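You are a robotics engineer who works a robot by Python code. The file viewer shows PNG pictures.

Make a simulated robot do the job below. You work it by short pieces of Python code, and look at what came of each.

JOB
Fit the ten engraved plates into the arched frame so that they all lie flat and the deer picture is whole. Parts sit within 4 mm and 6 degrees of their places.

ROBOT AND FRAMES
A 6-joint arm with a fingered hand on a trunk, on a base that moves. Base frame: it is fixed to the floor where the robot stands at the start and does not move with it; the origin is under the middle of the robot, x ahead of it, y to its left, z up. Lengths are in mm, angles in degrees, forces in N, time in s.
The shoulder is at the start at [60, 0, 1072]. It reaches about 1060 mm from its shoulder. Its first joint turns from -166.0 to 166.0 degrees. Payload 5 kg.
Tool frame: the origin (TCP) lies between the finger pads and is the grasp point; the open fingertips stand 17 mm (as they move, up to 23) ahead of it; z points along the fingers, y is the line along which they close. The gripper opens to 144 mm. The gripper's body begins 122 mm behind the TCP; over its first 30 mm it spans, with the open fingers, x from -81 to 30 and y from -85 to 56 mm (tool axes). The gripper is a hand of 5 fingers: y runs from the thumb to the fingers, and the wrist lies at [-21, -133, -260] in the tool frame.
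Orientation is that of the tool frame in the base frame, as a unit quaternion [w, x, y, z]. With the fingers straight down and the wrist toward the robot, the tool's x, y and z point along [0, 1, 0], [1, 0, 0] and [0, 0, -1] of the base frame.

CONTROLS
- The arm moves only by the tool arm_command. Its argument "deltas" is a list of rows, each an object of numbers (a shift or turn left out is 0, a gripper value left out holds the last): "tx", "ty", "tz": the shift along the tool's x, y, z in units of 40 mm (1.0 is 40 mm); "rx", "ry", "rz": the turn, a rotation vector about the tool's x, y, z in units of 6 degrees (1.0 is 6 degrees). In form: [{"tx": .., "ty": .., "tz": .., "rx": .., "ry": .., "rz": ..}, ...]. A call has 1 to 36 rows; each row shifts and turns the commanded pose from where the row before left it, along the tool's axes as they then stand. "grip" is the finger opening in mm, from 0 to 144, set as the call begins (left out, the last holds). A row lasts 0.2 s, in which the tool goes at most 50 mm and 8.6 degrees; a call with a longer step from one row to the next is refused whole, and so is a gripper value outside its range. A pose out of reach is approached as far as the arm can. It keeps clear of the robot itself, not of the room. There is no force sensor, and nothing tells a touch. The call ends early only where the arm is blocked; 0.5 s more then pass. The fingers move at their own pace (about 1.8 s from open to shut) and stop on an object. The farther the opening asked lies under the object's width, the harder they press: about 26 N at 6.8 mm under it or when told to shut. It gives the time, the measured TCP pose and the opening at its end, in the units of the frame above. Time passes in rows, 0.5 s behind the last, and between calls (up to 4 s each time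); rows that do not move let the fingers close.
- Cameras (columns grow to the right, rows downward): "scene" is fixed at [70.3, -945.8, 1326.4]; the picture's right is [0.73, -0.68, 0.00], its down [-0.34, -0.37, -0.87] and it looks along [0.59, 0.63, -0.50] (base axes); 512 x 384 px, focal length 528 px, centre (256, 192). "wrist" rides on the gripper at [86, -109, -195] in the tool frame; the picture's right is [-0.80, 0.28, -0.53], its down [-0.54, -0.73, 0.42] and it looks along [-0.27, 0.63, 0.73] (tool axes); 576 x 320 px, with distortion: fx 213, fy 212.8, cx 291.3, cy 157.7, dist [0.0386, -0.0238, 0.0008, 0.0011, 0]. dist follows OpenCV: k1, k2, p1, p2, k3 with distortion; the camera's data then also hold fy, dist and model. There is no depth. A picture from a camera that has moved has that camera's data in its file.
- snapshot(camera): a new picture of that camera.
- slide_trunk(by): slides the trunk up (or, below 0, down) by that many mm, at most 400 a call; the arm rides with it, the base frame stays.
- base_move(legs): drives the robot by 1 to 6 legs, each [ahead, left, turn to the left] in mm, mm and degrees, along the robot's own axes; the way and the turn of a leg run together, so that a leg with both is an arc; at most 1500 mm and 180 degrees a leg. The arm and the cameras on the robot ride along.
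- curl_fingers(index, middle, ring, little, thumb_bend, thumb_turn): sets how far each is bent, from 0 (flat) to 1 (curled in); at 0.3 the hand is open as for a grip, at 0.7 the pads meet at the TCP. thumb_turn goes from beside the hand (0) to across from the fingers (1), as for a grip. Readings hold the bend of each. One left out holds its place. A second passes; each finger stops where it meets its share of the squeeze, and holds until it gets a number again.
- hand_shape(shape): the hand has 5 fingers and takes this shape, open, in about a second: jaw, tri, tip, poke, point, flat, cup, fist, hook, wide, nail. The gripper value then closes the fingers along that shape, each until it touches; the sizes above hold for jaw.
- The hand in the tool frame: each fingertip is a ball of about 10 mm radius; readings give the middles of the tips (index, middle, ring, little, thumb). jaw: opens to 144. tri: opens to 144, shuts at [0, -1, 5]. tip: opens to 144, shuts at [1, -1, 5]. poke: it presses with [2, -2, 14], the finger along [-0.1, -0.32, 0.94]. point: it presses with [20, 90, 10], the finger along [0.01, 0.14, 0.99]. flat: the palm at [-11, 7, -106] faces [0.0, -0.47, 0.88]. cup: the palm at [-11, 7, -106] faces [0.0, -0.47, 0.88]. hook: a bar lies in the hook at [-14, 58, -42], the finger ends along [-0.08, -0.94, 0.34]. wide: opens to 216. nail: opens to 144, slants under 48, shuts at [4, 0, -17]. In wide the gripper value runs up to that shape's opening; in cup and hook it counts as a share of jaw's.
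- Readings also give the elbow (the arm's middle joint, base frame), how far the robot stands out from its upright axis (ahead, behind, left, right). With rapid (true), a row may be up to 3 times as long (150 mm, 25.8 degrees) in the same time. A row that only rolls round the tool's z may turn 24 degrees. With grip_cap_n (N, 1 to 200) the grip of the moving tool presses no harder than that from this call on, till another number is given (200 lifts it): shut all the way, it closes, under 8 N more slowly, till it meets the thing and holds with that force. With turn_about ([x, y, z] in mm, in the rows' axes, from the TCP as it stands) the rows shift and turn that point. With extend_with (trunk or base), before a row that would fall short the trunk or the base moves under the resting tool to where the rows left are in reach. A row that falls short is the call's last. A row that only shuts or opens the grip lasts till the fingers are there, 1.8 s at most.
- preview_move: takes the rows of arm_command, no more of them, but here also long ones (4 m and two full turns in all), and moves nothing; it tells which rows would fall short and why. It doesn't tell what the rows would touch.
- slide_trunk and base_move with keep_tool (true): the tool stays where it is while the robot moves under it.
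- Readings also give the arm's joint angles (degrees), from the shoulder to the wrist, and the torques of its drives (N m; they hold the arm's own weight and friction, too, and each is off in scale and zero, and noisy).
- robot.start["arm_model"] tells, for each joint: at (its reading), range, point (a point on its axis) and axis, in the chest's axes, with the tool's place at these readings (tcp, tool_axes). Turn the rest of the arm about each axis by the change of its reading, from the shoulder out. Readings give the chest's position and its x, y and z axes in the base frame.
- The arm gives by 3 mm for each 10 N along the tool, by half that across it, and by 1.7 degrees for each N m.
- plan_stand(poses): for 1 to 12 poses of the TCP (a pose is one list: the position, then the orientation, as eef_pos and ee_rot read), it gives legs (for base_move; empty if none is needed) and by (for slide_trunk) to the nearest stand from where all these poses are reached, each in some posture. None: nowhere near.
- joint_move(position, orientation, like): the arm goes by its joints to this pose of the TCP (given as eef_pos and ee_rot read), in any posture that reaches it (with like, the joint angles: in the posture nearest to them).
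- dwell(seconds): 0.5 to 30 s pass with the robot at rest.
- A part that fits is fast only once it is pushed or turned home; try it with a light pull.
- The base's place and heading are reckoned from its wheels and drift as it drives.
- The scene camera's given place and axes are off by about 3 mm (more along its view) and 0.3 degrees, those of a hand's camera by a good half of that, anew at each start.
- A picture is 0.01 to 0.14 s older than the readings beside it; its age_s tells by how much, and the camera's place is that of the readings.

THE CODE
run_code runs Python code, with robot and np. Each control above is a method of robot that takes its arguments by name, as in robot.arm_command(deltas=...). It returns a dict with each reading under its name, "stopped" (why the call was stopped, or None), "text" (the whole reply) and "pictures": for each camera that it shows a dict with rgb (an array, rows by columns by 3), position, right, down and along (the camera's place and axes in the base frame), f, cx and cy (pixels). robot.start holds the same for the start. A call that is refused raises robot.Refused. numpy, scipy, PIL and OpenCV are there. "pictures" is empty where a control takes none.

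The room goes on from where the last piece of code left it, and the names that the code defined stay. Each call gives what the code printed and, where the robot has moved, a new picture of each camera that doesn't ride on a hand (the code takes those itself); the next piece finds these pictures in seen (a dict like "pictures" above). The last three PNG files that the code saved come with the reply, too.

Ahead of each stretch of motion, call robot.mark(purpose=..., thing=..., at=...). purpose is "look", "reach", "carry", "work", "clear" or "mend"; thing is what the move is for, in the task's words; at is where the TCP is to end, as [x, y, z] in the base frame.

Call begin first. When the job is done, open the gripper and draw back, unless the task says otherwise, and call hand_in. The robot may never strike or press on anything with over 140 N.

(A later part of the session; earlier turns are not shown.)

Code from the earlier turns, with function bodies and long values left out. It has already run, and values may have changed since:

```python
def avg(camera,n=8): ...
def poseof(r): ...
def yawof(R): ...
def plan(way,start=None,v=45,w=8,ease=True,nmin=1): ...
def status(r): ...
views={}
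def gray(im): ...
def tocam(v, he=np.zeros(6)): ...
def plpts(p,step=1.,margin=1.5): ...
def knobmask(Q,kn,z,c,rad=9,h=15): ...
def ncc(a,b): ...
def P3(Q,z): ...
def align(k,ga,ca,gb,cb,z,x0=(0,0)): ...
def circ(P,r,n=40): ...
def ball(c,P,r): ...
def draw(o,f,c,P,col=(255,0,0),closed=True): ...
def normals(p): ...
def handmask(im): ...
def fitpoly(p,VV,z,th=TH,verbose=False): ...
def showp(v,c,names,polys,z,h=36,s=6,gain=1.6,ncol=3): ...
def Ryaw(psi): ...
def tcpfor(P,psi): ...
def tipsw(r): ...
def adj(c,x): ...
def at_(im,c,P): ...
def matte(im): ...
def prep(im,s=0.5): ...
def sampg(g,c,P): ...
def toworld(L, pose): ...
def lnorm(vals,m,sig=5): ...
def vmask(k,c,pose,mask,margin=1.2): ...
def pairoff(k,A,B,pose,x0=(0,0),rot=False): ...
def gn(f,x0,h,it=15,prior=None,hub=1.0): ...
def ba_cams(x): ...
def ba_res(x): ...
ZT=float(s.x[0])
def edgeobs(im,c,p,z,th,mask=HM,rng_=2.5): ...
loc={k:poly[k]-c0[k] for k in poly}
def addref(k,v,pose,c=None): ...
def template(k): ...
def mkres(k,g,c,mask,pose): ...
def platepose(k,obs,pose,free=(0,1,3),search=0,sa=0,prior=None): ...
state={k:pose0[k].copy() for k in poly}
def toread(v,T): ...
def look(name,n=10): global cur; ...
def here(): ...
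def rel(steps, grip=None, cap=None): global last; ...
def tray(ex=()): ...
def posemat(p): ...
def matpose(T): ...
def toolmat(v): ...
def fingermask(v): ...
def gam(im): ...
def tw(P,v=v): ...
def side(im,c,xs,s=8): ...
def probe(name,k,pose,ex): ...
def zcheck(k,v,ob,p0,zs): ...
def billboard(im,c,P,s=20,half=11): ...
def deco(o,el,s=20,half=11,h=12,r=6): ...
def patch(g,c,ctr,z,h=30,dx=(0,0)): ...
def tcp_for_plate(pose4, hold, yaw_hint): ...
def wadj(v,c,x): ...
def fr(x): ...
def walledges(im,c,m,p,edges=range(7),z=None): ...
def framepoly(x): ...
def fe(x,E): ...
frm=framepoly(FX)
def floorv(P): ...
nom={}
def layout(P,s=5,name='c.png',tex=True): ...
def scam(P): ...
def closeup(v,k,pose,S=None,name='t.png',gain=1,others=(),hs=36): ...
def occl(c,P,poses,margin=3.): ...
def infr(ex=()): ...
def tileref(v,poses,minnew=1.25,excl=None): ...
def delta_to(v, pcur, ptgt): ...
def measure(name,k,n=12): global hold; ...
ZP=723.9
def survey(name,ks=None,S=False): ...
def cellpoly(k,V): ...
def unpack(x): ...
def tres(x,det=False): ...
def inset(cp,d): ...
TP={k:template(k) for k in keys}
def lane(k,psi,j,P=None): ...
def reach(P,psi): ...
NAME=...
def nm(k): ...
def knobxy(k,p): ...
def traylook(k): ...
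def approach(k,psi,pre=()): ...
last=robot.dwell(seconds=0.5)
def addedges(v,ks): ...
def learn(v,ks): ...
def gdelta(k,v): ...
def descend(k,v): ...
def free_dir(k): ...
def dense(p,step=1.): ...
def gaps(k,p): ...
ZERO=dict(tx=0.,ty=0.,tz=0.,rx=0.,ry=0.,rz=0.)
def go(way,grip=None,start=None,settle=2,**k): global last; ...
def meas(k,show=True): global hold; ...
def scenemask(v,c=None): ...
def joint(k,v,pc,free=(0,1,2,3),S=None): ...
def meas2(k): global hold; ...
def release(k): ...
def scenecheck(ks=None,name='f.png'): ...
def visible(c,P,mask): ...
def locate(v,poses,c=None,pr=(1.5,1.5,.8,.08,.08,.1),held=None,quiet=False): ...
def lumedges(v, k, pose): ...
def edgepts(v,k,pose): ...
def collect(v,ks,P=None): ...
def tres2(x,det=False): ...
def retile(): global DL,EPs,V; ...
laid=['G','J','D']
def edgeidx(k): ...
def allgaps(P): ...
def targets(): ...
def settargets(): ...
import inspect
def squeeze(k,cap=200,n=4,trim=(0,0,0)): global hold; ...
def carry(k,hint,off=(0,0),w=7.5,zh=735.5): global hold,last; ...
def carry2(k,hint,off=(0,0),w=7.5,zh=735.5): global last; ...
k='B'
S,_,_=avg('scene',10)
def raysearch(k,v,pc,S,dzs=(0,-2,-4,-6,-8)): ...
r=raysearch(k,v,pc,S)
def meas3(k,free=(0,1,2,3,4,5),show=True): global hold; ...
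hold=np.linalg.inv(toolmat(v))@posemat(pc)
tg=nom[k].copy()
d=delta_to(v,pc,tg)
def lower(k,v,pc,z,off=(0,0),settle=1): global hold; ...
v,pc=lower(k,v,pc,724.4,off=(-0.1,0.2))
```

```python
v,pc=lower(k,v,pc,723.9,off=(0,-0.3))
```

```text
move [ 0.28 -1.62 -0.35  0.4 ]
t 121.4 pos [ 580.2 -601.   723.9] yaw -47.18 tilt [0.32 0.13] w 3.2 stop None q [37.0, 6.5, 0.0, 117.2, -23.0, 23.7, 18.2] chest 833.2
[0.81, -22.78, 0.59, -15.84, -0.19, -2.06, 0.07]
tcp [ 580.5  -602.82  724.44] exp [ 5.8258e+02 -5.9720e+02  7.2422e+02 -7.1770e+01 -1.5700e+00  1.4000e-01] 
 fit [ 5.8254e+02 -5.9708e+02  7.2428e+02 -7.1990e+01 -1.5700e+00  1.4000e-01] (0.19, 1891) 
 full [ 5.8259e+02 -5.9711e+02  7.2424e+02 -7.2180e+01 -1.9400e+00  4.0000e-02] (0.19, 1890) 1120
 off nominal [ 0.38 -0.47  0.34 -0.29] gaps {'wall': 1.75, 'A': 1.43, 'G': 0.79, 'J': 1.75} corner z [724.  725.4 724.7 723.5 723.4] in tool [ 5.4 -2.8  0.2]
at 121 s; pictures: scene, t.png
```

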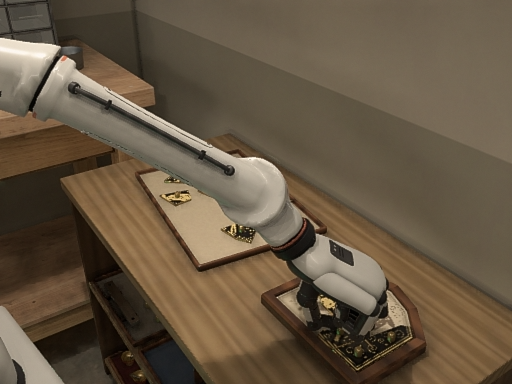

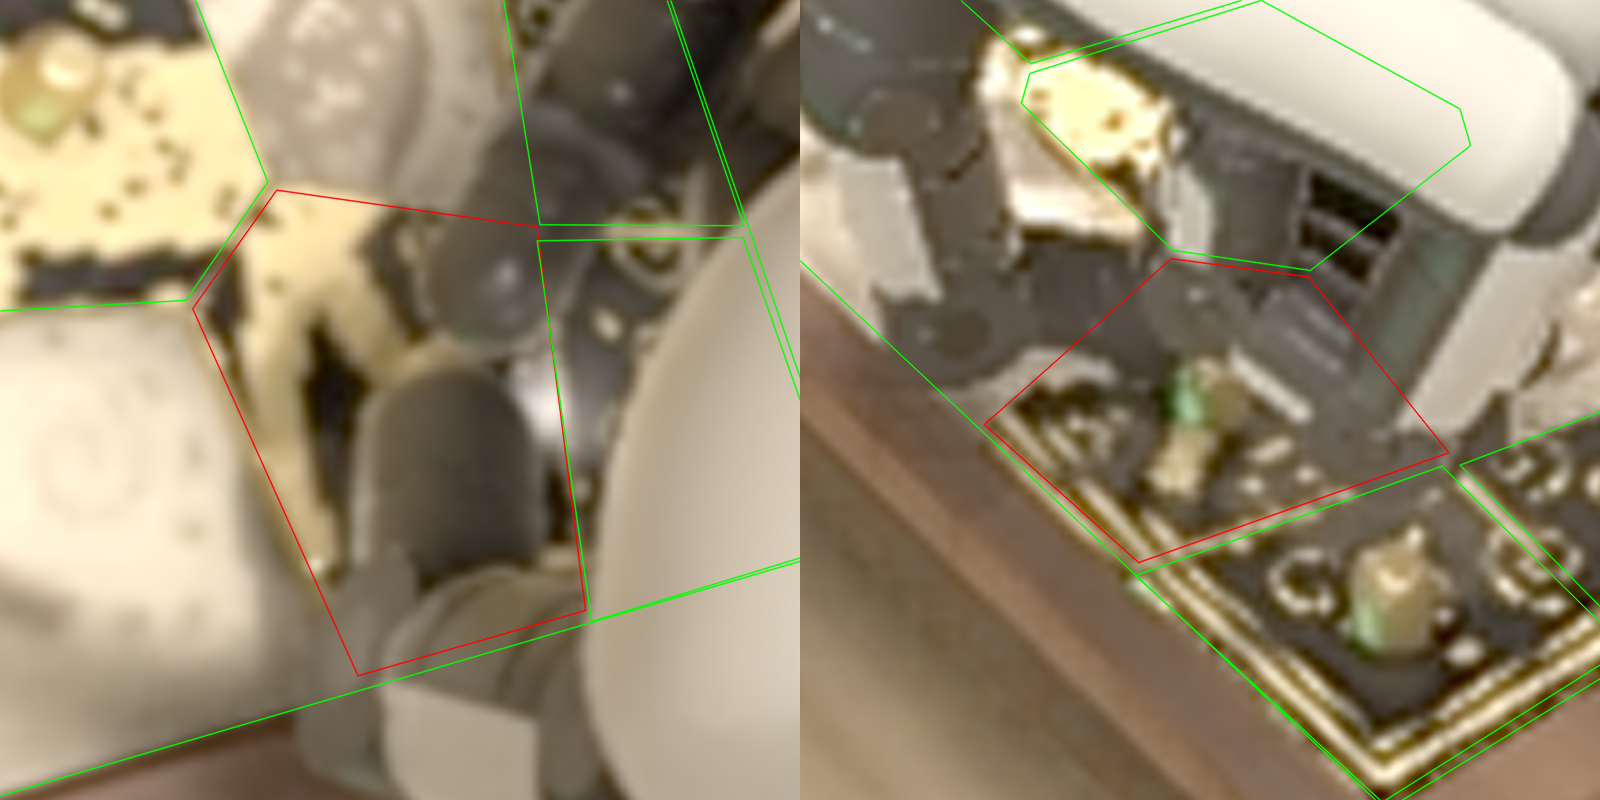

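```python
v=release('B');laid.append('B');closeup(v,'B',state['B'],others=[P3(frm,ZP)]+[toworld(loc[j],p) for j,p in infr('B').items()],gain=1.3)
```

```text
t 123.7 pos [ 579.6 -595.8  751.5] yaw -47.19 tilt [0.36 0.02] w 19.8 stop None q [36.5, 4.0, 0.0, 116.1, -22.4, 27.8, 15.6] chest 833.2
locate [-0.51 -1.32  1.92 -0.05 -0.07 -0.09] A:0.04 D:0.20 J:0.32 f4:0.43 r5:0.39 f8:0.31 r9:0.03 f10:0.13 f11:0.36 r13:0.22 f14:0.22 r15:0.06 f16:0.04 r17:0.05 f18:0.09 r19:0.03 r21:0.18
B [ 582.03 -597.3   723.9   -71.64] (0.13, 1194) off nominal [-0.18 -0.66  0.    0.25]
at 124 s; pictures: scene, t.png
```

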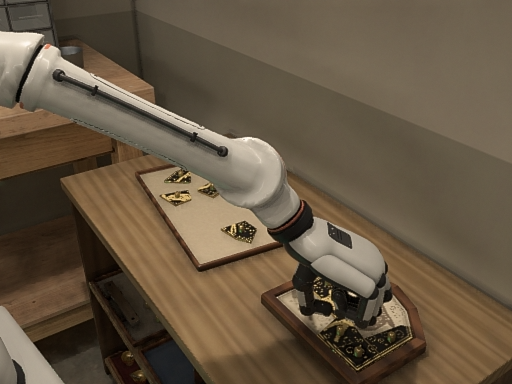

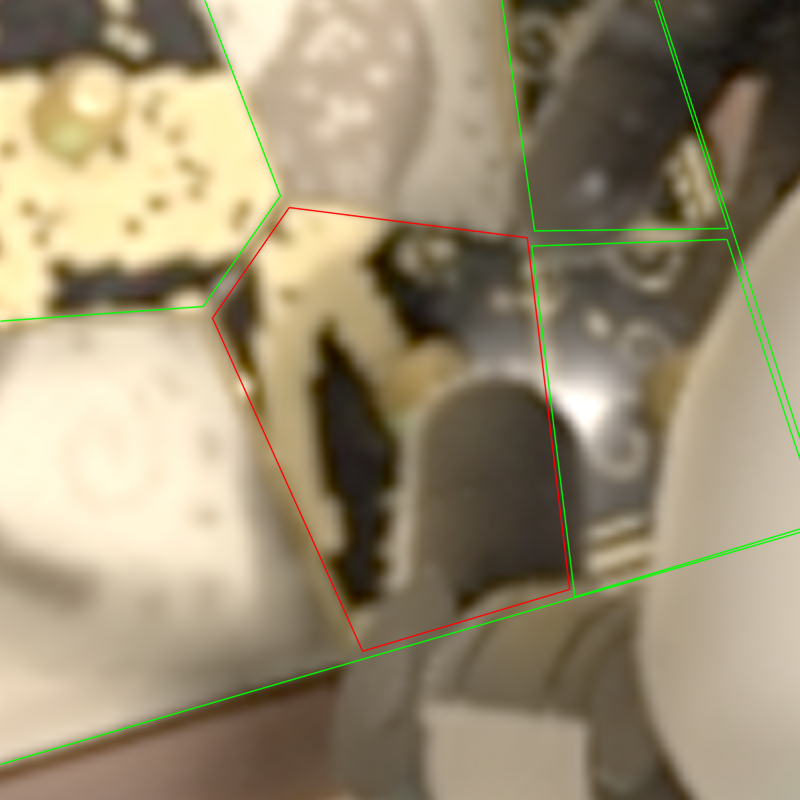

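```python
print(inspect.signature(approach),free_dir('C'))
v=approach('C',80)
o=scenecheck()
```

```text
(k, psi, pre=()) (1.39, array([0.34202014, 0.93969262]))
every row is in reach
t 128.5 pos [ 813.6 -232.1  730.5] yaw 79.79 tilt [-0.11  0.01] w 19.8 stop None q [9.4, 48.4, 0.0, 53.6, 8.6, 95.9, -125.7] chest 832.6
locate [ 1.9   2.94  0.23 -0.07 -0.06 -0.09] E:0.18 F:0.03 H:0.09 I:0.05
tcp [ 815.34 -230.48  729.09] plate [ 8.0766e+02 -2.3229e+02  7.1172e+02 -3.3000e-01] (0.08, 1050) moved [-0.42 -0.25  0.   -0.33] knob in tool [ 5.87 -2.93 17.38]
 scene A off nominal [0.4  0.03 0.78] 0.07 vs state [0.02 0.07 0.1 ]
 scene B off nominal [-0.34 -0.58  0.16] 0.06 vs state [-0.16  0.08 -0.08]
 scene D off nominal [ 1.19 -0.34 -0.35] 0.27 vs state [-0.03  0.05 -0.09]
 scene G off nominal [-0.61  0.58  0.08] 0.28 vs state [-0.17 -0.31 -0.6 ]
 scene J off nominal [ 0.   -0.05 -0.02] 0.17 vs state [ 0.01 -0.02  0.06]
at 129 s; pictures: scene, t.png, f.png
```

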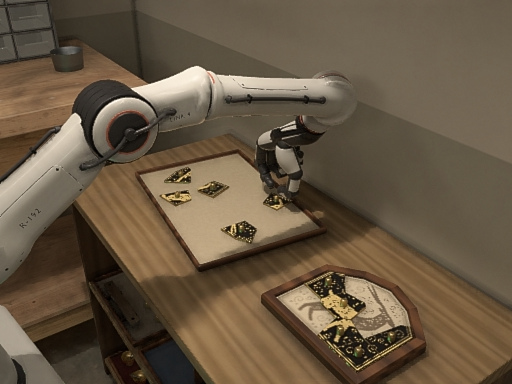

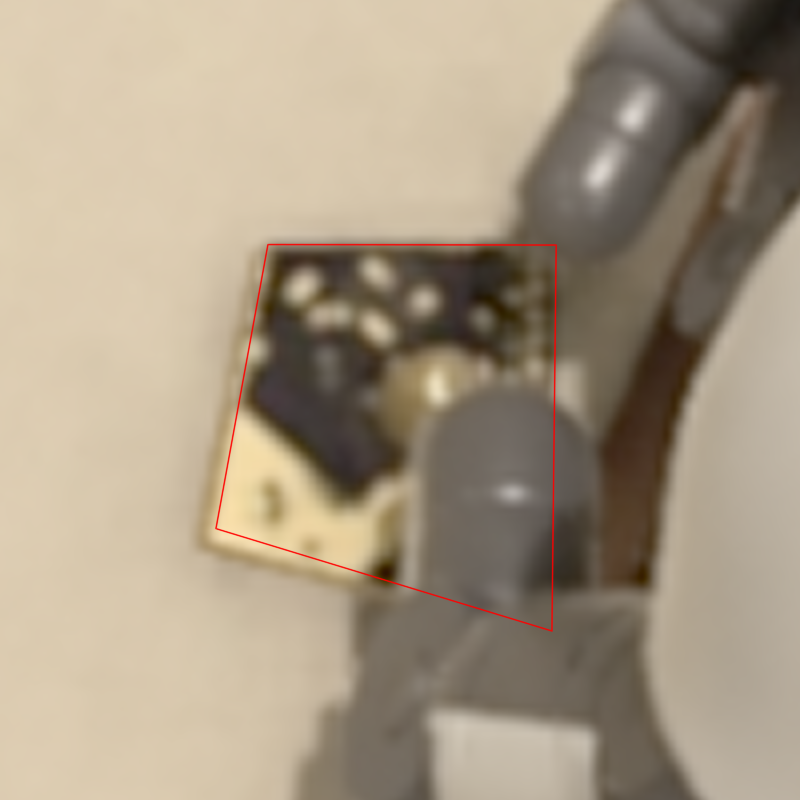

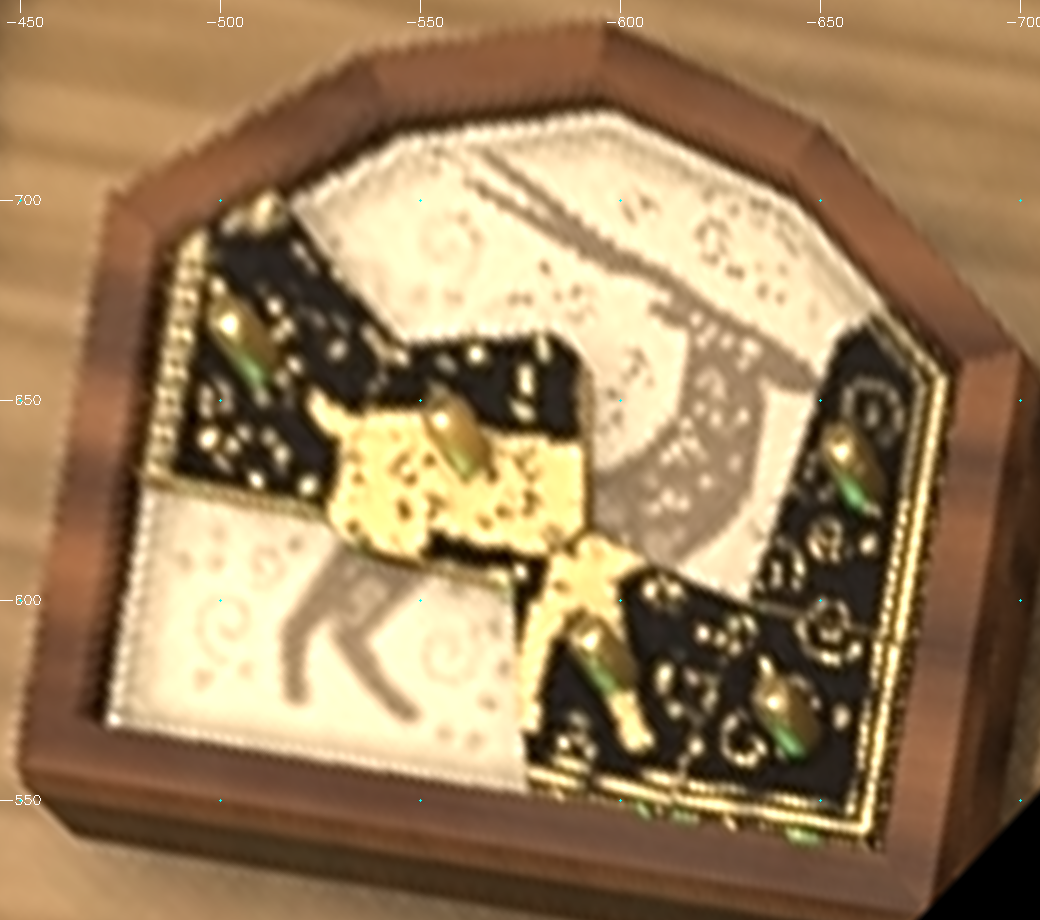

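```python
for j in o: state[j]=0.5*(state[j][:4]+o[j])
settargets()
k='C';GP=np.array([4.1,-1.5,0.]);v=descend(k,v);closeup(v,k,state[k]);print(np.array(last['fingertips'])[[0,4]].tolist())
```

```text
targets {'C': [0.2, -0.2, 0.2], 'E': [-0.2, -0.3, 0.1], 'F': [0.4, -0.1, 0.1], 'H': [0.2, -0.8, 0.0], 'I': [-0.1, -0.2, 0.1]}
min gaps {'AH': 1.2, 'AD': 1.3, 'BG': 0.8, 'DH': 1.2, 'EH': 1.2, 'Bw2': 1.2, 'Dw0': 0.4, 'Ew2': 1.2, 'Gw2': 0.5, 'Hw1': 1.2, 'Jw1': 1.3, 'Jw2': 1.3}
t 129.7 pos [ 812.5 -234.   707.2] yaw 79.79 tilt [-0.11  0.01] w 19.8 stop None q [9.5, 48.9, 0.0, 55.9, 10.1, 93.0, -126.4] chest 832.6
[0.64, -37.22, 1.27, -13.42, 2.05, 1.17, -0.07]
locate [ 0.77  3.35  1.88  0.03 -0.01 -0.05] E:0.19 F:0.03 H:0.08 I:0.05
tcp [ 813.99 -231.81  706.84] plate [ 8.0789e+02 -2.3214e+02  7.1172e+02  1.6000e-01] (0.12, 713) moved [0.22 0.15 0.   0.49] knob in tool [ 4.61 -1.25 -4.88]
left [-0.45  0.36 -1.52]
[[3.8, 20.6, -14.9], [3.2, -21.7, -18.1]]
at 130 s; pictures: scene, t.png
```

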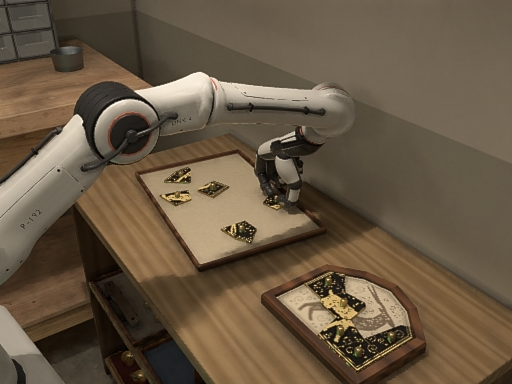

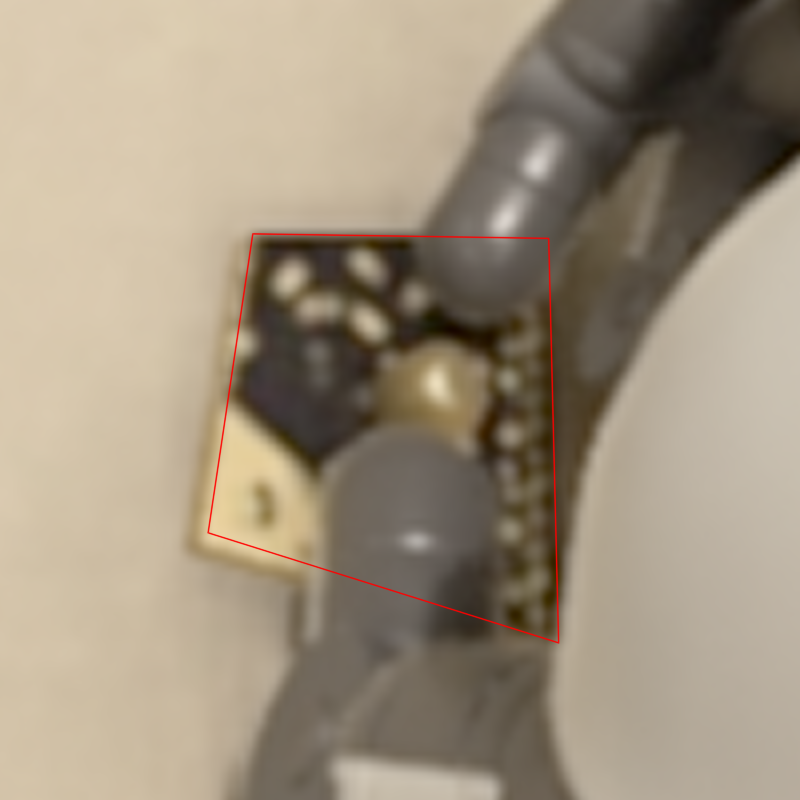

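```python
rel([(-0.3,0.25,-1.5)])
v=squeeze('C',cap=200,n=4)
```

```text
t 130.2 pos [ 812.7 -234.8  707.1] yaw 79.79 tilt [-0.1   0.12] w 20.2 stop None q [9.5, 48.8, 0.0, 56.2, 10.3, 92.8, -126.4] chest 832.7
t 131.9 pos [ 809.7 -233.2  705.2] yaw 79.79 tilt [-0.33  0.14] w 6.4 stop None q [9.5, 48.7, 0.0, 56.7, 10.5, 92.7, -126.5] chest 832.6
[-0.15, -35.82, 0.23, -14.28, 2.14, -0.39, -0.25] [[12.4, 10.2, -17.1], [1.1, -14.0, -19.1]]
locate [ 1.41  2.19  0.59 -0.04 -0.03 -0.08] E:0.19 F:0.03 H:0.08 I:0.05
tcp [ 811.76 -230.97  704.87] plate [ 806.08 -236.64  711.72  -14.55] (0.68, 499) moved [ -1.81  -4.5    0.   -14.72] knob in tool [ 3.25 -6.76 -6.84]
at 132 s; pictures: scene, t.png
```

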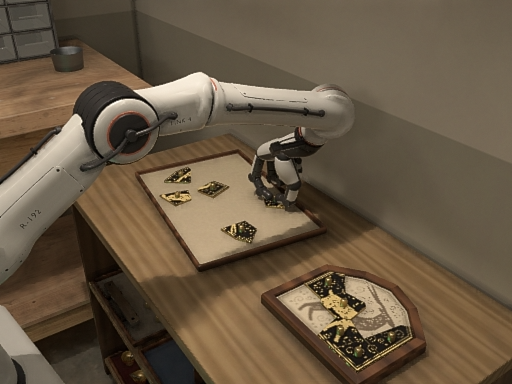

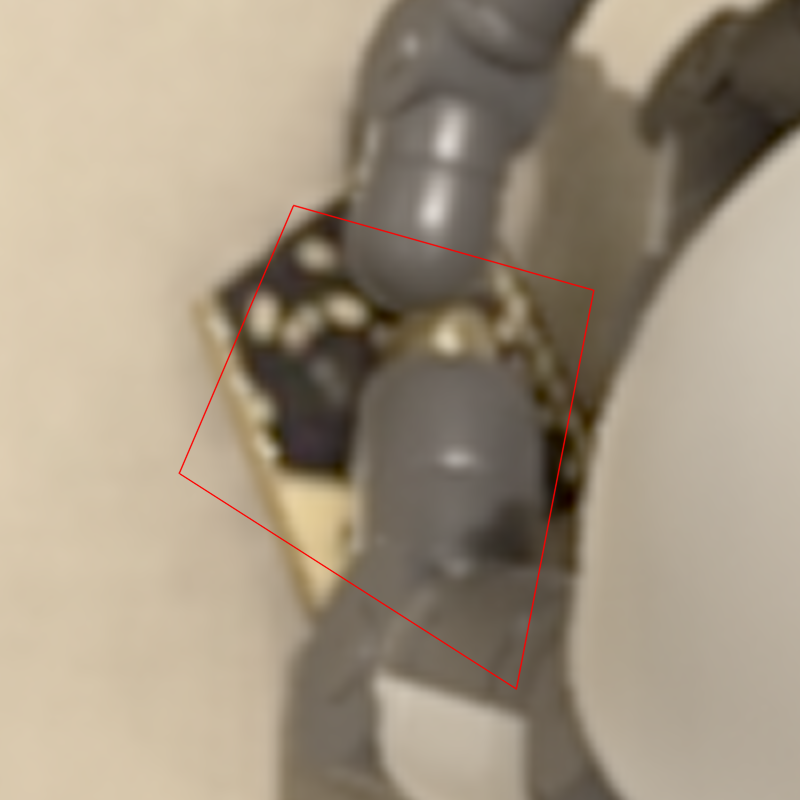

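```python
v=look(nm(k));v['m']=fingermask(v);locate(v,tray(k));S,_,_=avg('scene',10)
a=platepose(k,[(v['g'],v['cm'],v['m'])],[806,-231,ZT,33],search=4.5,sa=9);print(a);state[k]=a[0]
print('knob in tool',np.round(v['Rm'].T@(np.r_[knobxy(k,a[0]),ZT]-v['pm']),2),v['pm'])
print(joint(k,v,a[0],S=S),joint(k,v,a[0],S=S,free=(0,1,2,3,4,5)))
closeup(v,k,a[0],S)
print(last['text'])
for n_,w_ in views.items():
    if w_['w']<12: print(n_,w_['w'],np.round(w_['p'],0),w_['tips'][[0,4]].tolist())
```

```text
locate [ 1.41  2.19  0.59 -0.04 -0.03 -0.08] E:0.19 F:0.03 H:0.08 I:0.05
(array([ 806.09575674, -230.90866304,  711.72157821,   32.39193002]), 0.09, 408)
knob in tool [ 4.57 -0.08 -6.83] [ 811.76450304 -230.9665117   704.87790669]
 joint [ 805.48 -231.31  713.03   32.82    0.      0.  ] (0.21, 861) 505
 joint [ 805.48 -231.46  712.6    32.56   -2.      1.36] (0.19, 866) 505
[ 805.48395879 -231.31171624  713.03009492   32.81941978    0.
    0.        ] [ 805.48070686 -231.45565052  712.60396798   32.56036781   -2.00249096
    1.35872006]
time: 131.9
eef_pos: [809.7, -233.2, 705.2]
ee_rot: [-0.003, 0.089, 0.996, 0.001]
width: 6.4
shape: nail
bend: [0.75, 0.98, 1.0, 1.0, 0.53, 1.0]
fingertips: [[12.4, 10.2, -17.1], [-12.0, -6.0, -79.7], [-34.7, -8.7, -89.1], [-50.9, -8.9, -96.6], [1.1, -14.0, -19.1]]
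joint angles: [9.5, 48.7, 0.0, 56.7, 10.5, 92.7, -126.5]
joint torques: [-0.15, -35.82, 0.23, -14.28, 2.14, -0.39, -0.25]
elbow: [406.5, -301.5, 1036.7]
joints allow a turn about the tool's z of: [70.0, -20.0]
trunk travel left (down, up): [-241.0, 349.0]
robot x, y, heading: [59.6, -252.1, -0.1]
stands out: [844.0, 319.0, 319.0, 319.0]
chest position: [60.7, -251.1, 832.6]
chest axes: [[1.0, -0.002, -0.0012], [0.002, 1.0, -0.0002], [0.0012, 0.0002, 1.0]]
Traceback (most recent call last):
  File "code93", line 8, in <module>
    if w_['w']<12: print(n_,w_['w'],np.round(w_['p'],0),w_['tips'][[0,4]].tolist())
       ~~^^^^^
KeyError: 'w'
at 132 s; pictures: t.png
```

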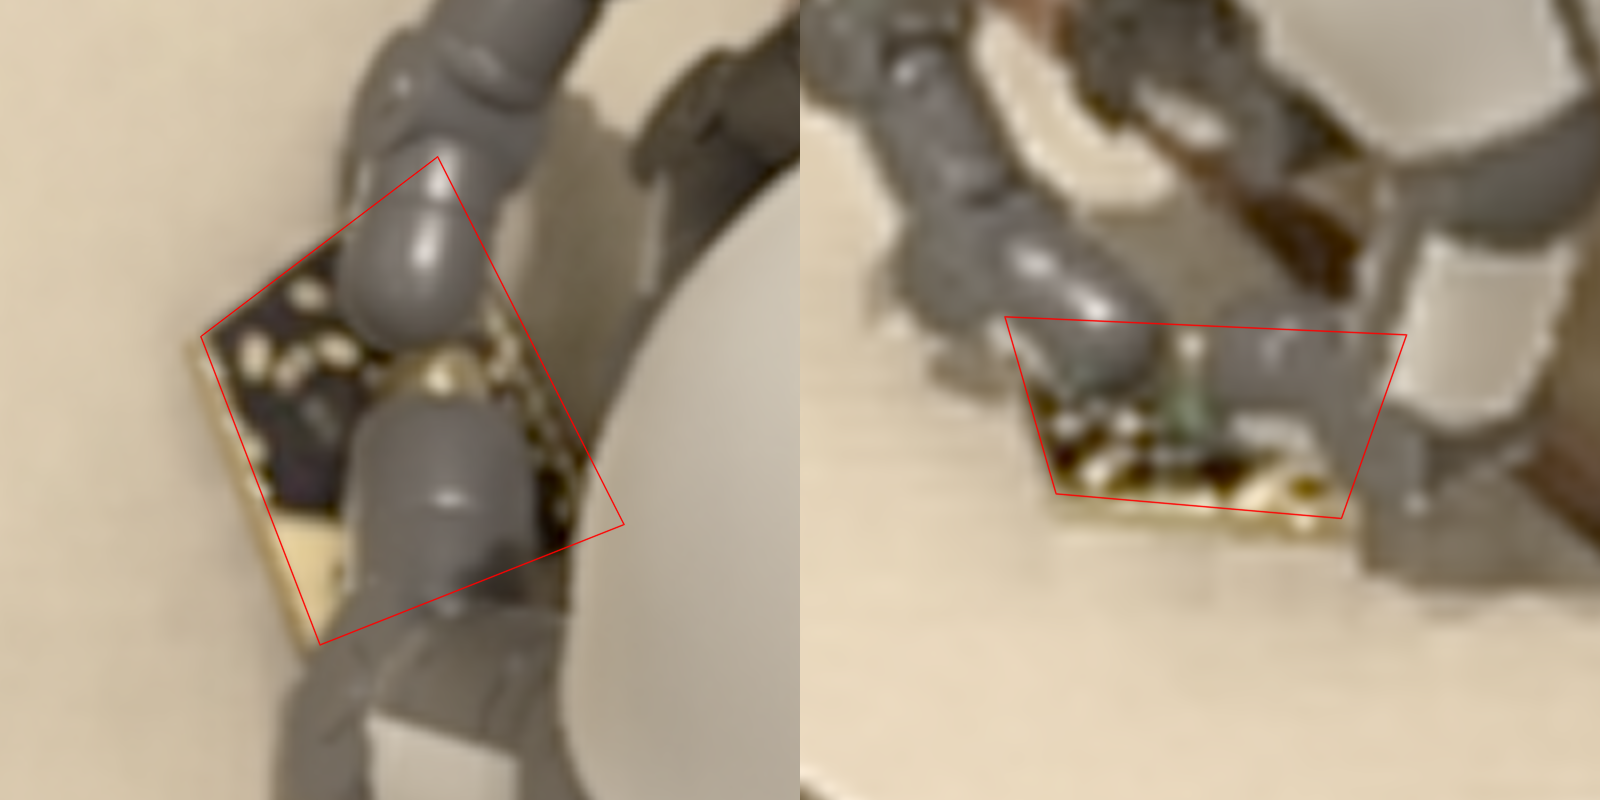

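```python
for n_,w_ in views.items():
    if w_.get('w',99)<12: print(n_,w_['w'],np.round(w_['p'],0),w_['tips'][[0,4]].tolist())
p,R=here();y0=yawof(R)
for psi in (-160,-150,-140,-130):
    way=[(800,-240,745,y0-10),(600,-520,750,psi+10),(*tcp_for_knob(nom['C'][:2],psi),717,psi)] if False else [(800,-240,745,y0-10),(600,-520,750,psi+10),(583,-548,717,psi)]
    rows=plan(way,start=(p,R),w=8.4);print(psi,len(rows),robot.preview_move(deltas=rows)['text'][:400])
```

```text
g3 5.3 [ 742. -206.  732.] [[2.4, 8.9, 6.3], [-0.1, -14.8, 4.3]]
g5 9.0 [ 740. -208.  728.] [[2.0, 13.7, 5.6], [-0.6, -14.6, 3.9]]
g6 0.0 [ 741. -215.  760.] [[1.8, 10.4, 6.2], [-0.1, -8.5, 5.3]]
g10 8.0 [ 743. -210.  704.] [[5.2, 12.6, -16.0], [3.4, -15.5, -18.8]]
g11 0.0 [ 744. -208.  730.] [[6.0, 9.5, -14.7], [4.1, -8.6, -18.9]]
g13 9.7 [ 745. -211.  704.] [[5.6, 11.3, -16.9], [3.4, -20.3, -18.3]]
g14 7.3 [ 743. -211.  708.] [[5.4, 11.2, -17.0], [2.8, -16.4, -18.4]]
g15 6.5 [ 744. -212.  707.] [[6.6, 10.9, -16.4], [4.6, -16.6, -19.1]]
g16 3.5 [ 744. -213.  711.] [[9.3, 9.8, -15.5], [2.9, -15.9, -18.1]]
g18 6.8 [ 741. -209.  706.] [[5.0, 11.2, -16.3], [2.5, -18.1, -17.8]]
g19 4.9 [ 740. -212.  710.] [[5.0, 11.2, -16.3], [3.6, -16.1, -17.1]]
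g20 4.0 [ 740. -212.  710.] [[5.2, 11.3, -14.7], [3.6, -16.1, -17.1]]
g22 5.2 [ 741. -213.  705.] [[4.4, 12.2, -15.9], [3.3, -14.9, -18.6]]
g23 5.3 [ 741. -213.  711.] [[4.4, 12.2, -15.9], [3.3, -14.9, -18.6]]
g24 4.6 [ 562. -648.  737.] [[4.4, 12.2, -15.9], [3.2, -14.8, -17.9]]
g25 4.6 [ 568. -646.  718.] [[4.4, 12.2, -15.9], [3.2, -14.8, -17.9]]
g26 5.0 [ 565. -648.  717.] [[4.4, 12.2, -15.9], [3.2, -14.8, -17.9]]
J_5 5.4 [ 624. -189.  705.] [[4.7, 10.4, -16.0], [3.3, -16.9, -19.2]]
J_6 3.0 [ 627. -666.  728.] [[4.6, 10.5, -14.9], [2.4, -15.8, -17.9]]
J_7 3.0 [ 630. -664.  719.] [[4.6, 10.5, -14.9], [2.4, -15.8, -17.9]]
J_8 3.0 [ 629. -665.  718.] [[5.1, 10.3, -16.0], [2.4, -15.8, -17.9]]
D_13 8.0 [ 771. -321.  705.] [[5.8, 10.7, -16.8], [4.3, -15.7, -18.5]]
D_14 4.9 [ 662. -516.  726.] [[4.7, 11.5, -16.7], [2.9, -14.5, -17.9]]
D_15 4.8 [ 659. -515.  718.] [[4.7, 11.5, -16.7], [4.7, -15.9, -17.8]]
D_16 4.8 [ 661. -515.  717.] [[4.7, 11.5, -16.7], [4.7, -15.9, -17.8]]
A_20 7.4 [845. -51. 704.] [[5.2, 13.1, -15.1], [3.0, -15.8, -17.9]]
A_21 3.4 [ 636. -567.  727.] [[7.8, 12.2, -14.5], [6.7, -14.7, -18.3]]
A_22 4.0 [ 637. -567.  721.] [[7.8, 12.2, -14.5], [6.7, -14.7, -18.3]]
A_23 4.0 [ 636. -567.  720.] [[7.8, 12.2, -14.5], [6.5, -13.7, -17.2]]
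A_24 4.0 [ 636. -567.  719.] [[7.8, 12.2, -14.5], [6.5, -13.7, -17.2]]
B_29 7.5 [ 820. -153.  705.] [[4.7, 11.8, -17.1], [2.7, -14.4, -18.5]]
B_30 5.4 [ 819. -153.  723.] [[5.4, 12.1, -15.4], [3.1, -14.3, -18.1]]
B_31 3.4 [ 586. -608.  728.] [[5.3, 11.1, -16.0], [3.3, -14.4, -17.4]]
B_32 3.3 [ 580. -601.  729.] [[5.3, 11.1, -16.0], [3.3, -14.4, -17.4]]
B_33 3.2 [ 579. -600.  723.] [[5.6, 11.9, -16.0], [2.4, -14.3, -17.4]]
B_34 3.2 [ 581. -602.  723.] [[5.6, 11.9, -16.0], [2.4, -14.3, -17.4]]
C_38 6.4 [ 810. -233.  704.] [[12.4, 10.2, -17.1], [1.1, -14.0, -19.1]]
C_39 6.4 [ 810. -233.  704.] [[12.4, 10.2, -17.1], [1.1, -14.0, -19.1]]
-160 30 every row is in reach
fingertips at the last pose, as now bent (base frame): [[580.0, -563.0, 734.0], [586.0, -535.0, 796.0], [582.0, -512.0, 806.0], [576.0, -497.0, 814.0], [599.0, -545.0, 736.0]]
-150 29 every row is in reach
fingertips at the last pose, as now bent (base frame): [[583.0, -564.0, 734.0], [584.0, -535.0, 796.0], [575.0, -513.0, 806.0], [567.0, -500.0, 814.0], [598.0, -542.0, 736.0]]
-140 28 every row is in reach
fingertips at the last pose, as now bent (base frame): [[585.0, -564.0, 734.0], [581.0, -535.0, 796.0], [569.0, -515.0, 806.0], [559.0, -503.0, 814.0], [596.0, -540.0, 736.0]]
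-130 26 every row is in reach
fingertips at the last pose, as now bent (base frame): [[588.0, -563.0, 734.0], [579.0, -536.0, 796.0], [564.0, -518.0, 806.0], [552.0, -508.0, 814.0], [595.0, -538.0, 736.0]]
at 132 s; pictures: scene
```

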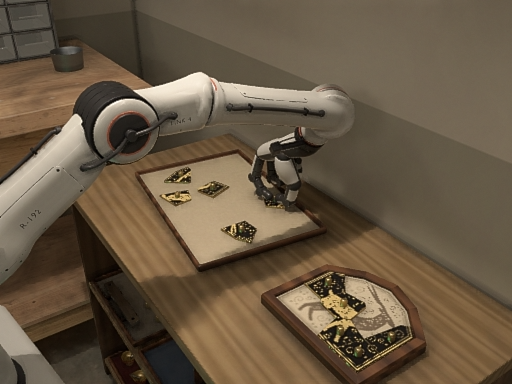

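```python
robot.mark(purpose='mend',thing=NAME[k],at=[811,-231,705])
GP=np.array([5.0,-1.5,0.])
rel([(0,0,0.4),(0,0,0),(0,0,0),(0,0,0)],grip=20)
v=look(nm(k));v['m']=fingermask(v);locate(v,tray(k))
a=platepose(k,[(v['g'],v['cm'],v['m'])],state[k][:4],search=3,sa=15);print(a);state[k]=a[0]
v=traylook(k);print(gdelta(k,v),v['tips'][[0,4]]);closeup(v,k,state[k])
print([(j,round(lane('C',-150,j),1)) for j in laid])
```

```text
t 133.8 pos [ 811.5 -232.7  707.4] yaw 79.67 tilt [-0.11  0.01] w 21.7 stop None q [9.5, 48.8, 0.0, 56.2, 10.3, 92.9, -126.4] chest 832.7
locate [ 0.36  1.77  0.2  -0.1  -0.08 -0.17] E:0.19 F:0.03 H:0.08 I:0.05
(array([ 805.64368972, -231.01749729,  711.72157821,   31.79559678]), 0.1, 721)
locate [ 0.36  1.78  0.2  -0.1  -0.08 -0.17] E:0.19 F:0.03 H:0.08 I:0.05
tcp [ 812.31 -230.42  706.1 ] plate [ 805.64 -231.02  711.72   31.8 ] (0.1, 721) moved [-0.01  0.    0.    0.  ] knob in tool [ 5.42 -0.93 -5.61]
[-0.30132151  0.64031952 -0.79195529] [[  3.1  21.7 -15.6]
 [  2.7 -21.  -18.1]]
[('G', np.float64(64.6)), ('J', np.float64(103.2)), ('D', np.float64(28.2)), ('A', np.float64(22.0)), ('B', np.float64(24.1))]
at 134 s; pictures: scene, t.png
```

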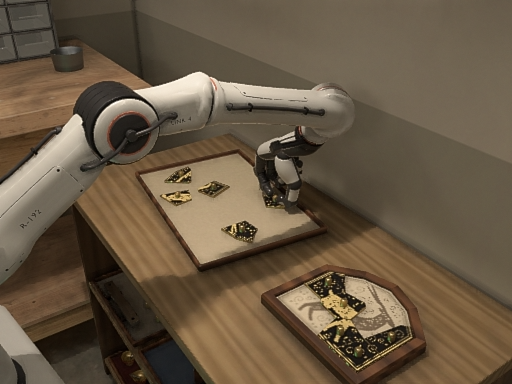

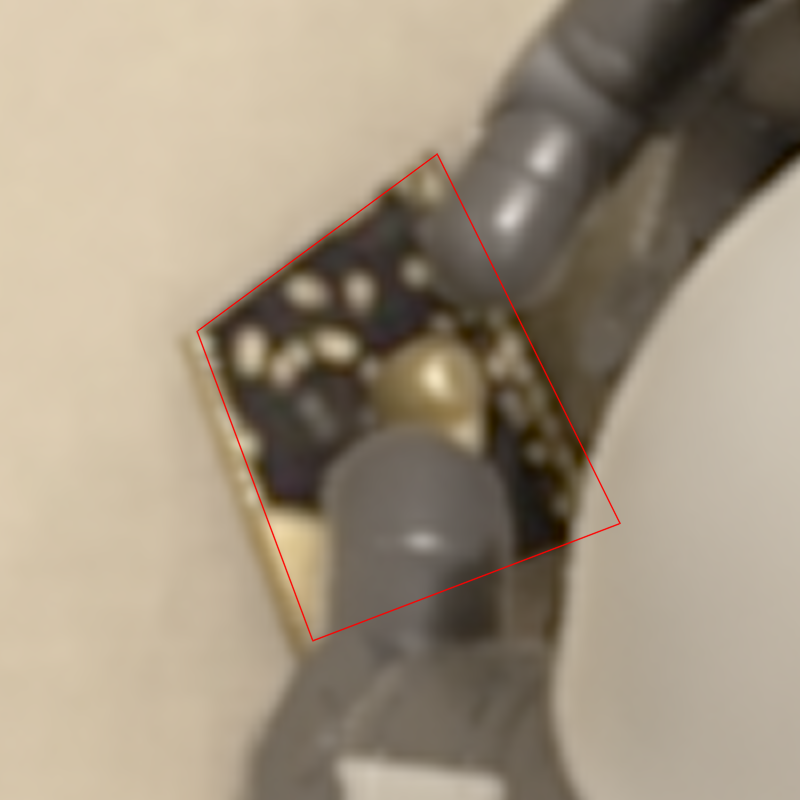

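```python
robot.mark(purpose='reach',thing=NAME[k],at=[812,-230,705])
v=squeeze('C',cap=200,n=4,trim=(0,0.3,-0.5))
```

```text
t 135.5 pos [ 813.5 -233.4  704.9] yaw 79.67 tilt [-0.11  0.01] w 7.4 stop None q [9.5, 48.9, 0.0, 56.3, 10.4, 92.7, -126.4] chest 832.6
[0.41, -34.76, 0.38, -12.5, 1.48, 0.89, -0.07] [[5.0, 11.9, -17.4], [2.9, -15.2, -19.0]]
locate [-0.02  2.14  0.73 -0.07 -0.01 -0.26] E:0.20 F:0.03 H:0.08 I:0.05
tcp [ 812.61 -230.65  704.8 ] plate [ 805.47 -231.31  711.72   31.97] (0.04, 606) moved [-0.16 -0.3   0.    0.17] knob in tool [ 5.86 -1.09 -6.92]
at 136 s; pictures: scene, t.png
```

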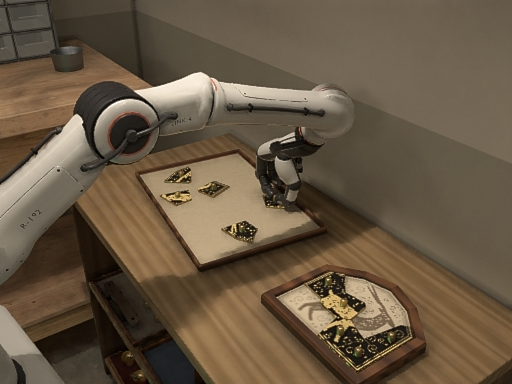

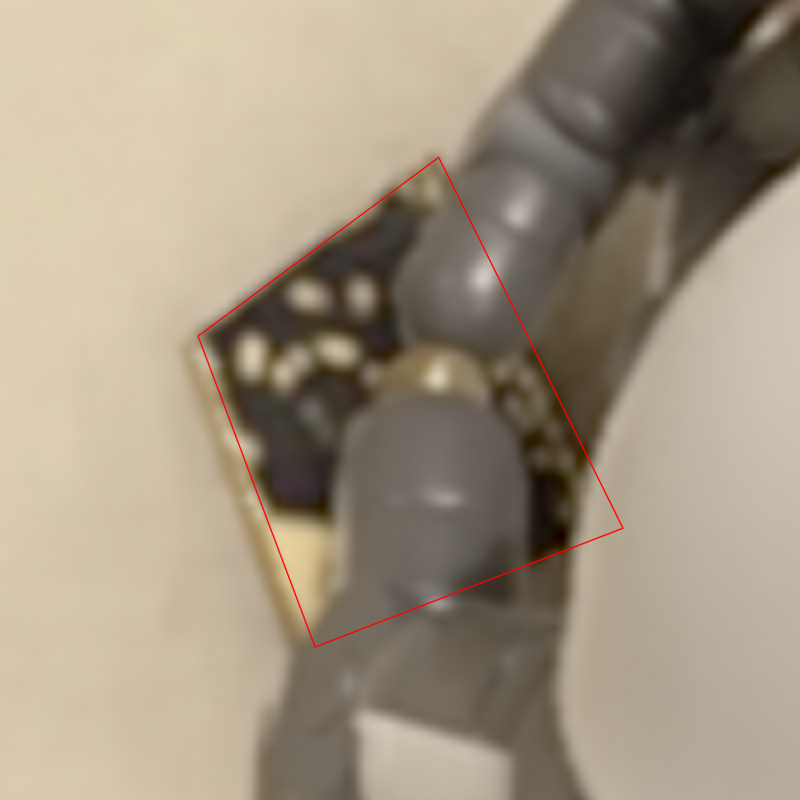

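```python
def heldfit(k,v,pe,S,refs=None):
    sm=scenemask(v);c=scam(pe);n=(TP[k][0]&vmask(k,c,pe,sm,1.8)).sum();ob=[(v['g'],v['cm'],v['m']),(prep(S,0.3),c,sm)]
    w0=platepose(k,ob[:1],pe)
    if n<300: print(' wrist only',np.round(w0[0],2),w0[1:],n);return w0
    res=[]
    for dz in (0,-3,-6):
        p=w0[0].copy();C=v['cm']['C'];p[:3]+=(p[:3]-C)/(p[2]-C[2])*dz
        a=platepose(k,ob,p,free=(0,1,2,3));res.append(platepose(k,ob,a[0],free=(0,1,2,3,4,5)))
    b=min(res,key=lambda r:r[1]);print(' wrist',np.round(w0[0],2),w0[1:],'\n joint',np.round(b[0],2),b[1:],n);return b
def meas3(k,show=True):
    global hold
    v=look(nm(k),12);v['m']=fingermask(v);v['pm']=v['p'];v['Rm']=v['R'];pe=matpose(toolmat(v)@hold);inf=v['p'][1]<-420
    locate(v,infr(k) if inf else tray(k),held={k:pe},quiet=True);pe=matpose(toolmat(v)@hold);S,_,_=avg('scene',10)
    print('tcp',np.round(v['pm'],2),'exp',np.round(pe,2),'tips',v['tips'][[0,4]].tolist())
    b=heldfit(k,v,pe,S);pc=b[0];v['res']=b[1];hold=np.linalg.inv(toolmat(v))@posemat(pc);state[k]=pc;v['S']=S
    print(' in tool',np.round(hold[:3,3],1),'knob',np.round(v['Rm'].T@(np.r_[knobxy(k,pc),pc[2]]-v['pm']),1),'corner z',np.round(toworld(loc[k],pc)[:,2],1))
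    if inf: print(' off nominal',np.round((pc[:4]-nom[k]+180)%360-180,2),'gaps',gaps(k,pc))
    if show: closeup(v,k,pc,S,others=[P3(frm,ZP)]+[toworld(loc[j],p) for j,p in infr(k).items()] if inf else [],gain=1.3 if inf else 1)
    return v,pc
def carry(k,hint,off=(0,0),w=8.3,zh=736.5):
    tg=nom[k].copy();tg[:2]+=off;tg[2]=zh;T=np.array(tcp_for_plate(tg,hold,hint))
    robot.mark(purpose='carry',thing=NAME[k],at=[round(float(T[0])),round(float(T[1])),718])
    rel([(0,0,3),(0,0,7),(0,0,9)])
    v,pc=meas3(k)
    if last['width']<2.5 or v['res']>0.45 or hold[2,3]>0.5: print('not sure it is held');return v,pc
    return carry2(k,hint,off,w,zh)
def carry2(k,hint,off=(0,0),w=8.3,zh=736.5):
    global last
    p,R=here();y0=yawof(R);tg=nom[k].copy();tg[:2]+=off;tg[2]=zh
    T=np.array(tcp_for_plate(tg,hold,hint));T[:3]-=[-0.4,-0.3,1.0];u=T[:2]-p[:2];u/=np.linalg.norm(u);dy=T[3]-y0
    way=[(*(p[:2]+u*8),742,y0+dy*0.03),(*(p[:2]+u*50),755,y0+dy*0.14),(*(T[:2]-u*35),755,T[3]-dy*0.08),(*(T[:2]-u*3),748,T[3]-dy*0.005),(*T[:2],max(737,T[2]+4),T[3]),tuple(T)]
    rows=plan(way,start=(p,R),v=40,w=w)
    lastrow=rows.pop();rows+=[{a:b*0.6 for a,b in lastrow.items()},{a:b*0.4 for a,b in lastrow.items()}]
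    assert len(rows)<=36,len(rows)
    rows+=[ZERO]*min(2,36-len(rows))
    t=robot.preview_move(deltas=rows)['text'].split('\n')[0];print(t,len(rows),np.round(T,1));assert t.startswith('every')
    last=robot.arm_command(deltas=rows);status(last);state[k]=tg
    return meas3(k)
g,u=free_dir('C');print(g,u)
v,pc=carry('C',-150,off=3*u)
```

```text
1.33 [0.34202014 0.93969262]
t 136.6 pos [ 812.5 -233.7  722.8] yaw 79.79 tilt [-0.13 -0.22] w 4.9 stop None q [9.4, 48.2, 0.0, 54.9, 9.2, 94.7, -125.9] chest 832.6
tcp [ 812.76 -230.63  721.98] exp [ 8.0563e+02 -2.3129e+02  7.2890e+02  3.1980e+01 -9.0000e-02  3.0000e-02] tips [[5.5, 10.5, -15.4], [1.8, -15.0, -17.6]]
 wrist [ 8.0585e+02 -2.3198e+02  7.2890e+02  4.3800e+01 -9.0000e-02  3.0000e-02] (0.11, 588) 
 joint [ 8.0558e+02 -2.3271e+02  7.2971e+02  4.2730e+01 -4.2200e+00  3.9000e-01] (0.28, 1191) 657
 in tool [ 6.7 -3.4 -7.7] knob [ 5.8 -2.3 -7.7] corner z [732.2 730.4 727.  729.3]
every row is in reach 34 [ 579.7 -540.2  727.8 -160.9]
t 143.6 pos [ 579.4 -538.5  729.7] yaw -160.78 tilt [-0.07 -0.09] w 5.1 stop None q [21.0, 33.0, 0.0, 79.1, -64.1, 120.0, 101.9] chest 832.6
tcp [ 580.4  -536.53  729.65] exp [ 585.8  -541.75  737.34  162.28    1.79   -3.5 ] tips [[4.5, 11.6, -16.5], [4.0, -15.1, -17.7]]
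 wrist [ 586.66 -543.03  737.34  147.97    1.79   -3.5 ] (0.1, 614) 
 joint [ 5.8566e+02 -5.4282e+02  7.3561e+02  1.4834e+02  0.0000e+00 -5.6000e-01] (0.12, 1279) 632
 in tool [ 7.7 -2.9 -6. ] knob [ 6.6 -2.1 -6. ] corner z [735.9 735.7 735.3 735.5]
 off nominal [  2.05   5.76  11.71 -13.82] gaps {'wall': -3.86, 'A': -3.17, 'B': 3.48}
at 144 s; pictures: scene, t.png
```

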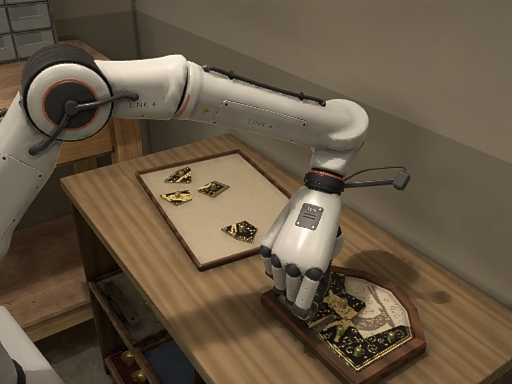

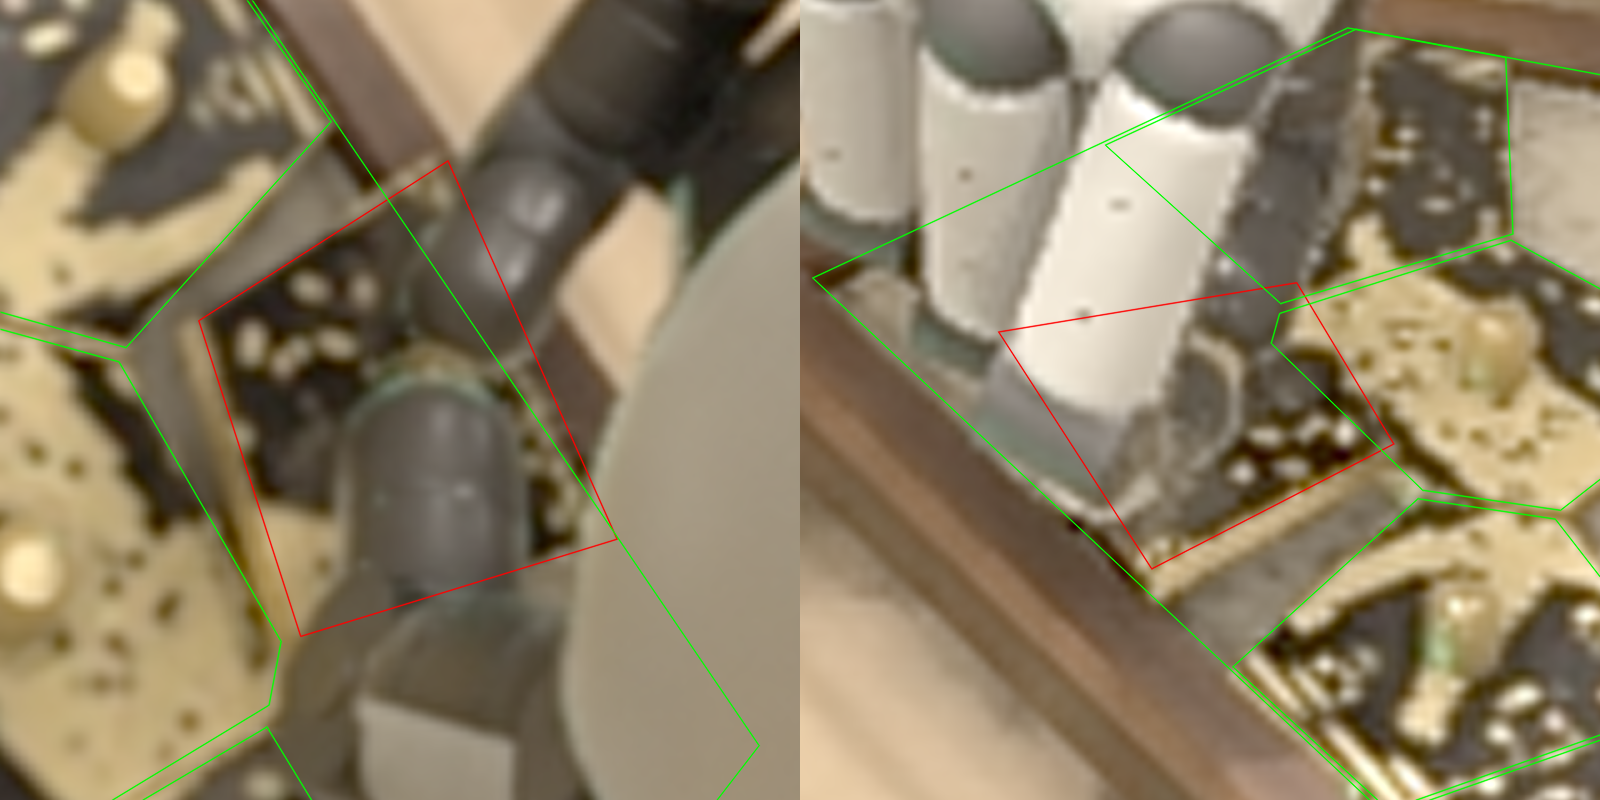

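```python
v,pc=lower(k,v,pc,730.5,off=2.2*u,settle=2)
```

```text
move [-2.65 -5.13 -5.11 13.82]
t 144.9 pos [ 576.9 -545.2  724.5] yaw -146.87 tilt [ 0. -0.] w 5.1 stop None q [19.8, 28.7, 0.0, 86.6, -63.5, 108.4, 99.2] chest 832.6
[0.8, -29.03, 0.95, -12.17, -1.67, 0.34, 0.01]
tcp [ 577.07 -542.1   724.62] exp [ 5.8365e+02 -5.4697e+02  7.3059e+02  1.6209e+02  1.4000e-01 -7.4000e-01] tips [[4.5, 11.6, -16.5], [4.0, -15.1, -17.7]]
 wrist [ 5.8370e+02 -5.4705e+02  7.3059e+02  1.6251e+02  1.4000e-01 -7.4000e-01] (0.08, 620) 
 joint [ 583.62 -547.15  728.92  162.94   -5.83   -2.64] (0.32, 1278) 607
 in tool [ 7.8 -2.8 -4.3] knob [ 6.7 -1.9 -4.3] corner z [728.5 732.1 730.3 724.8]
 off nominal [0.01 1.43 5.02 0.78] gaps {'wall': 0.8, 'A': 2.09, 'B': 2.98}
at 145 s; pictures: scene, t.png
```

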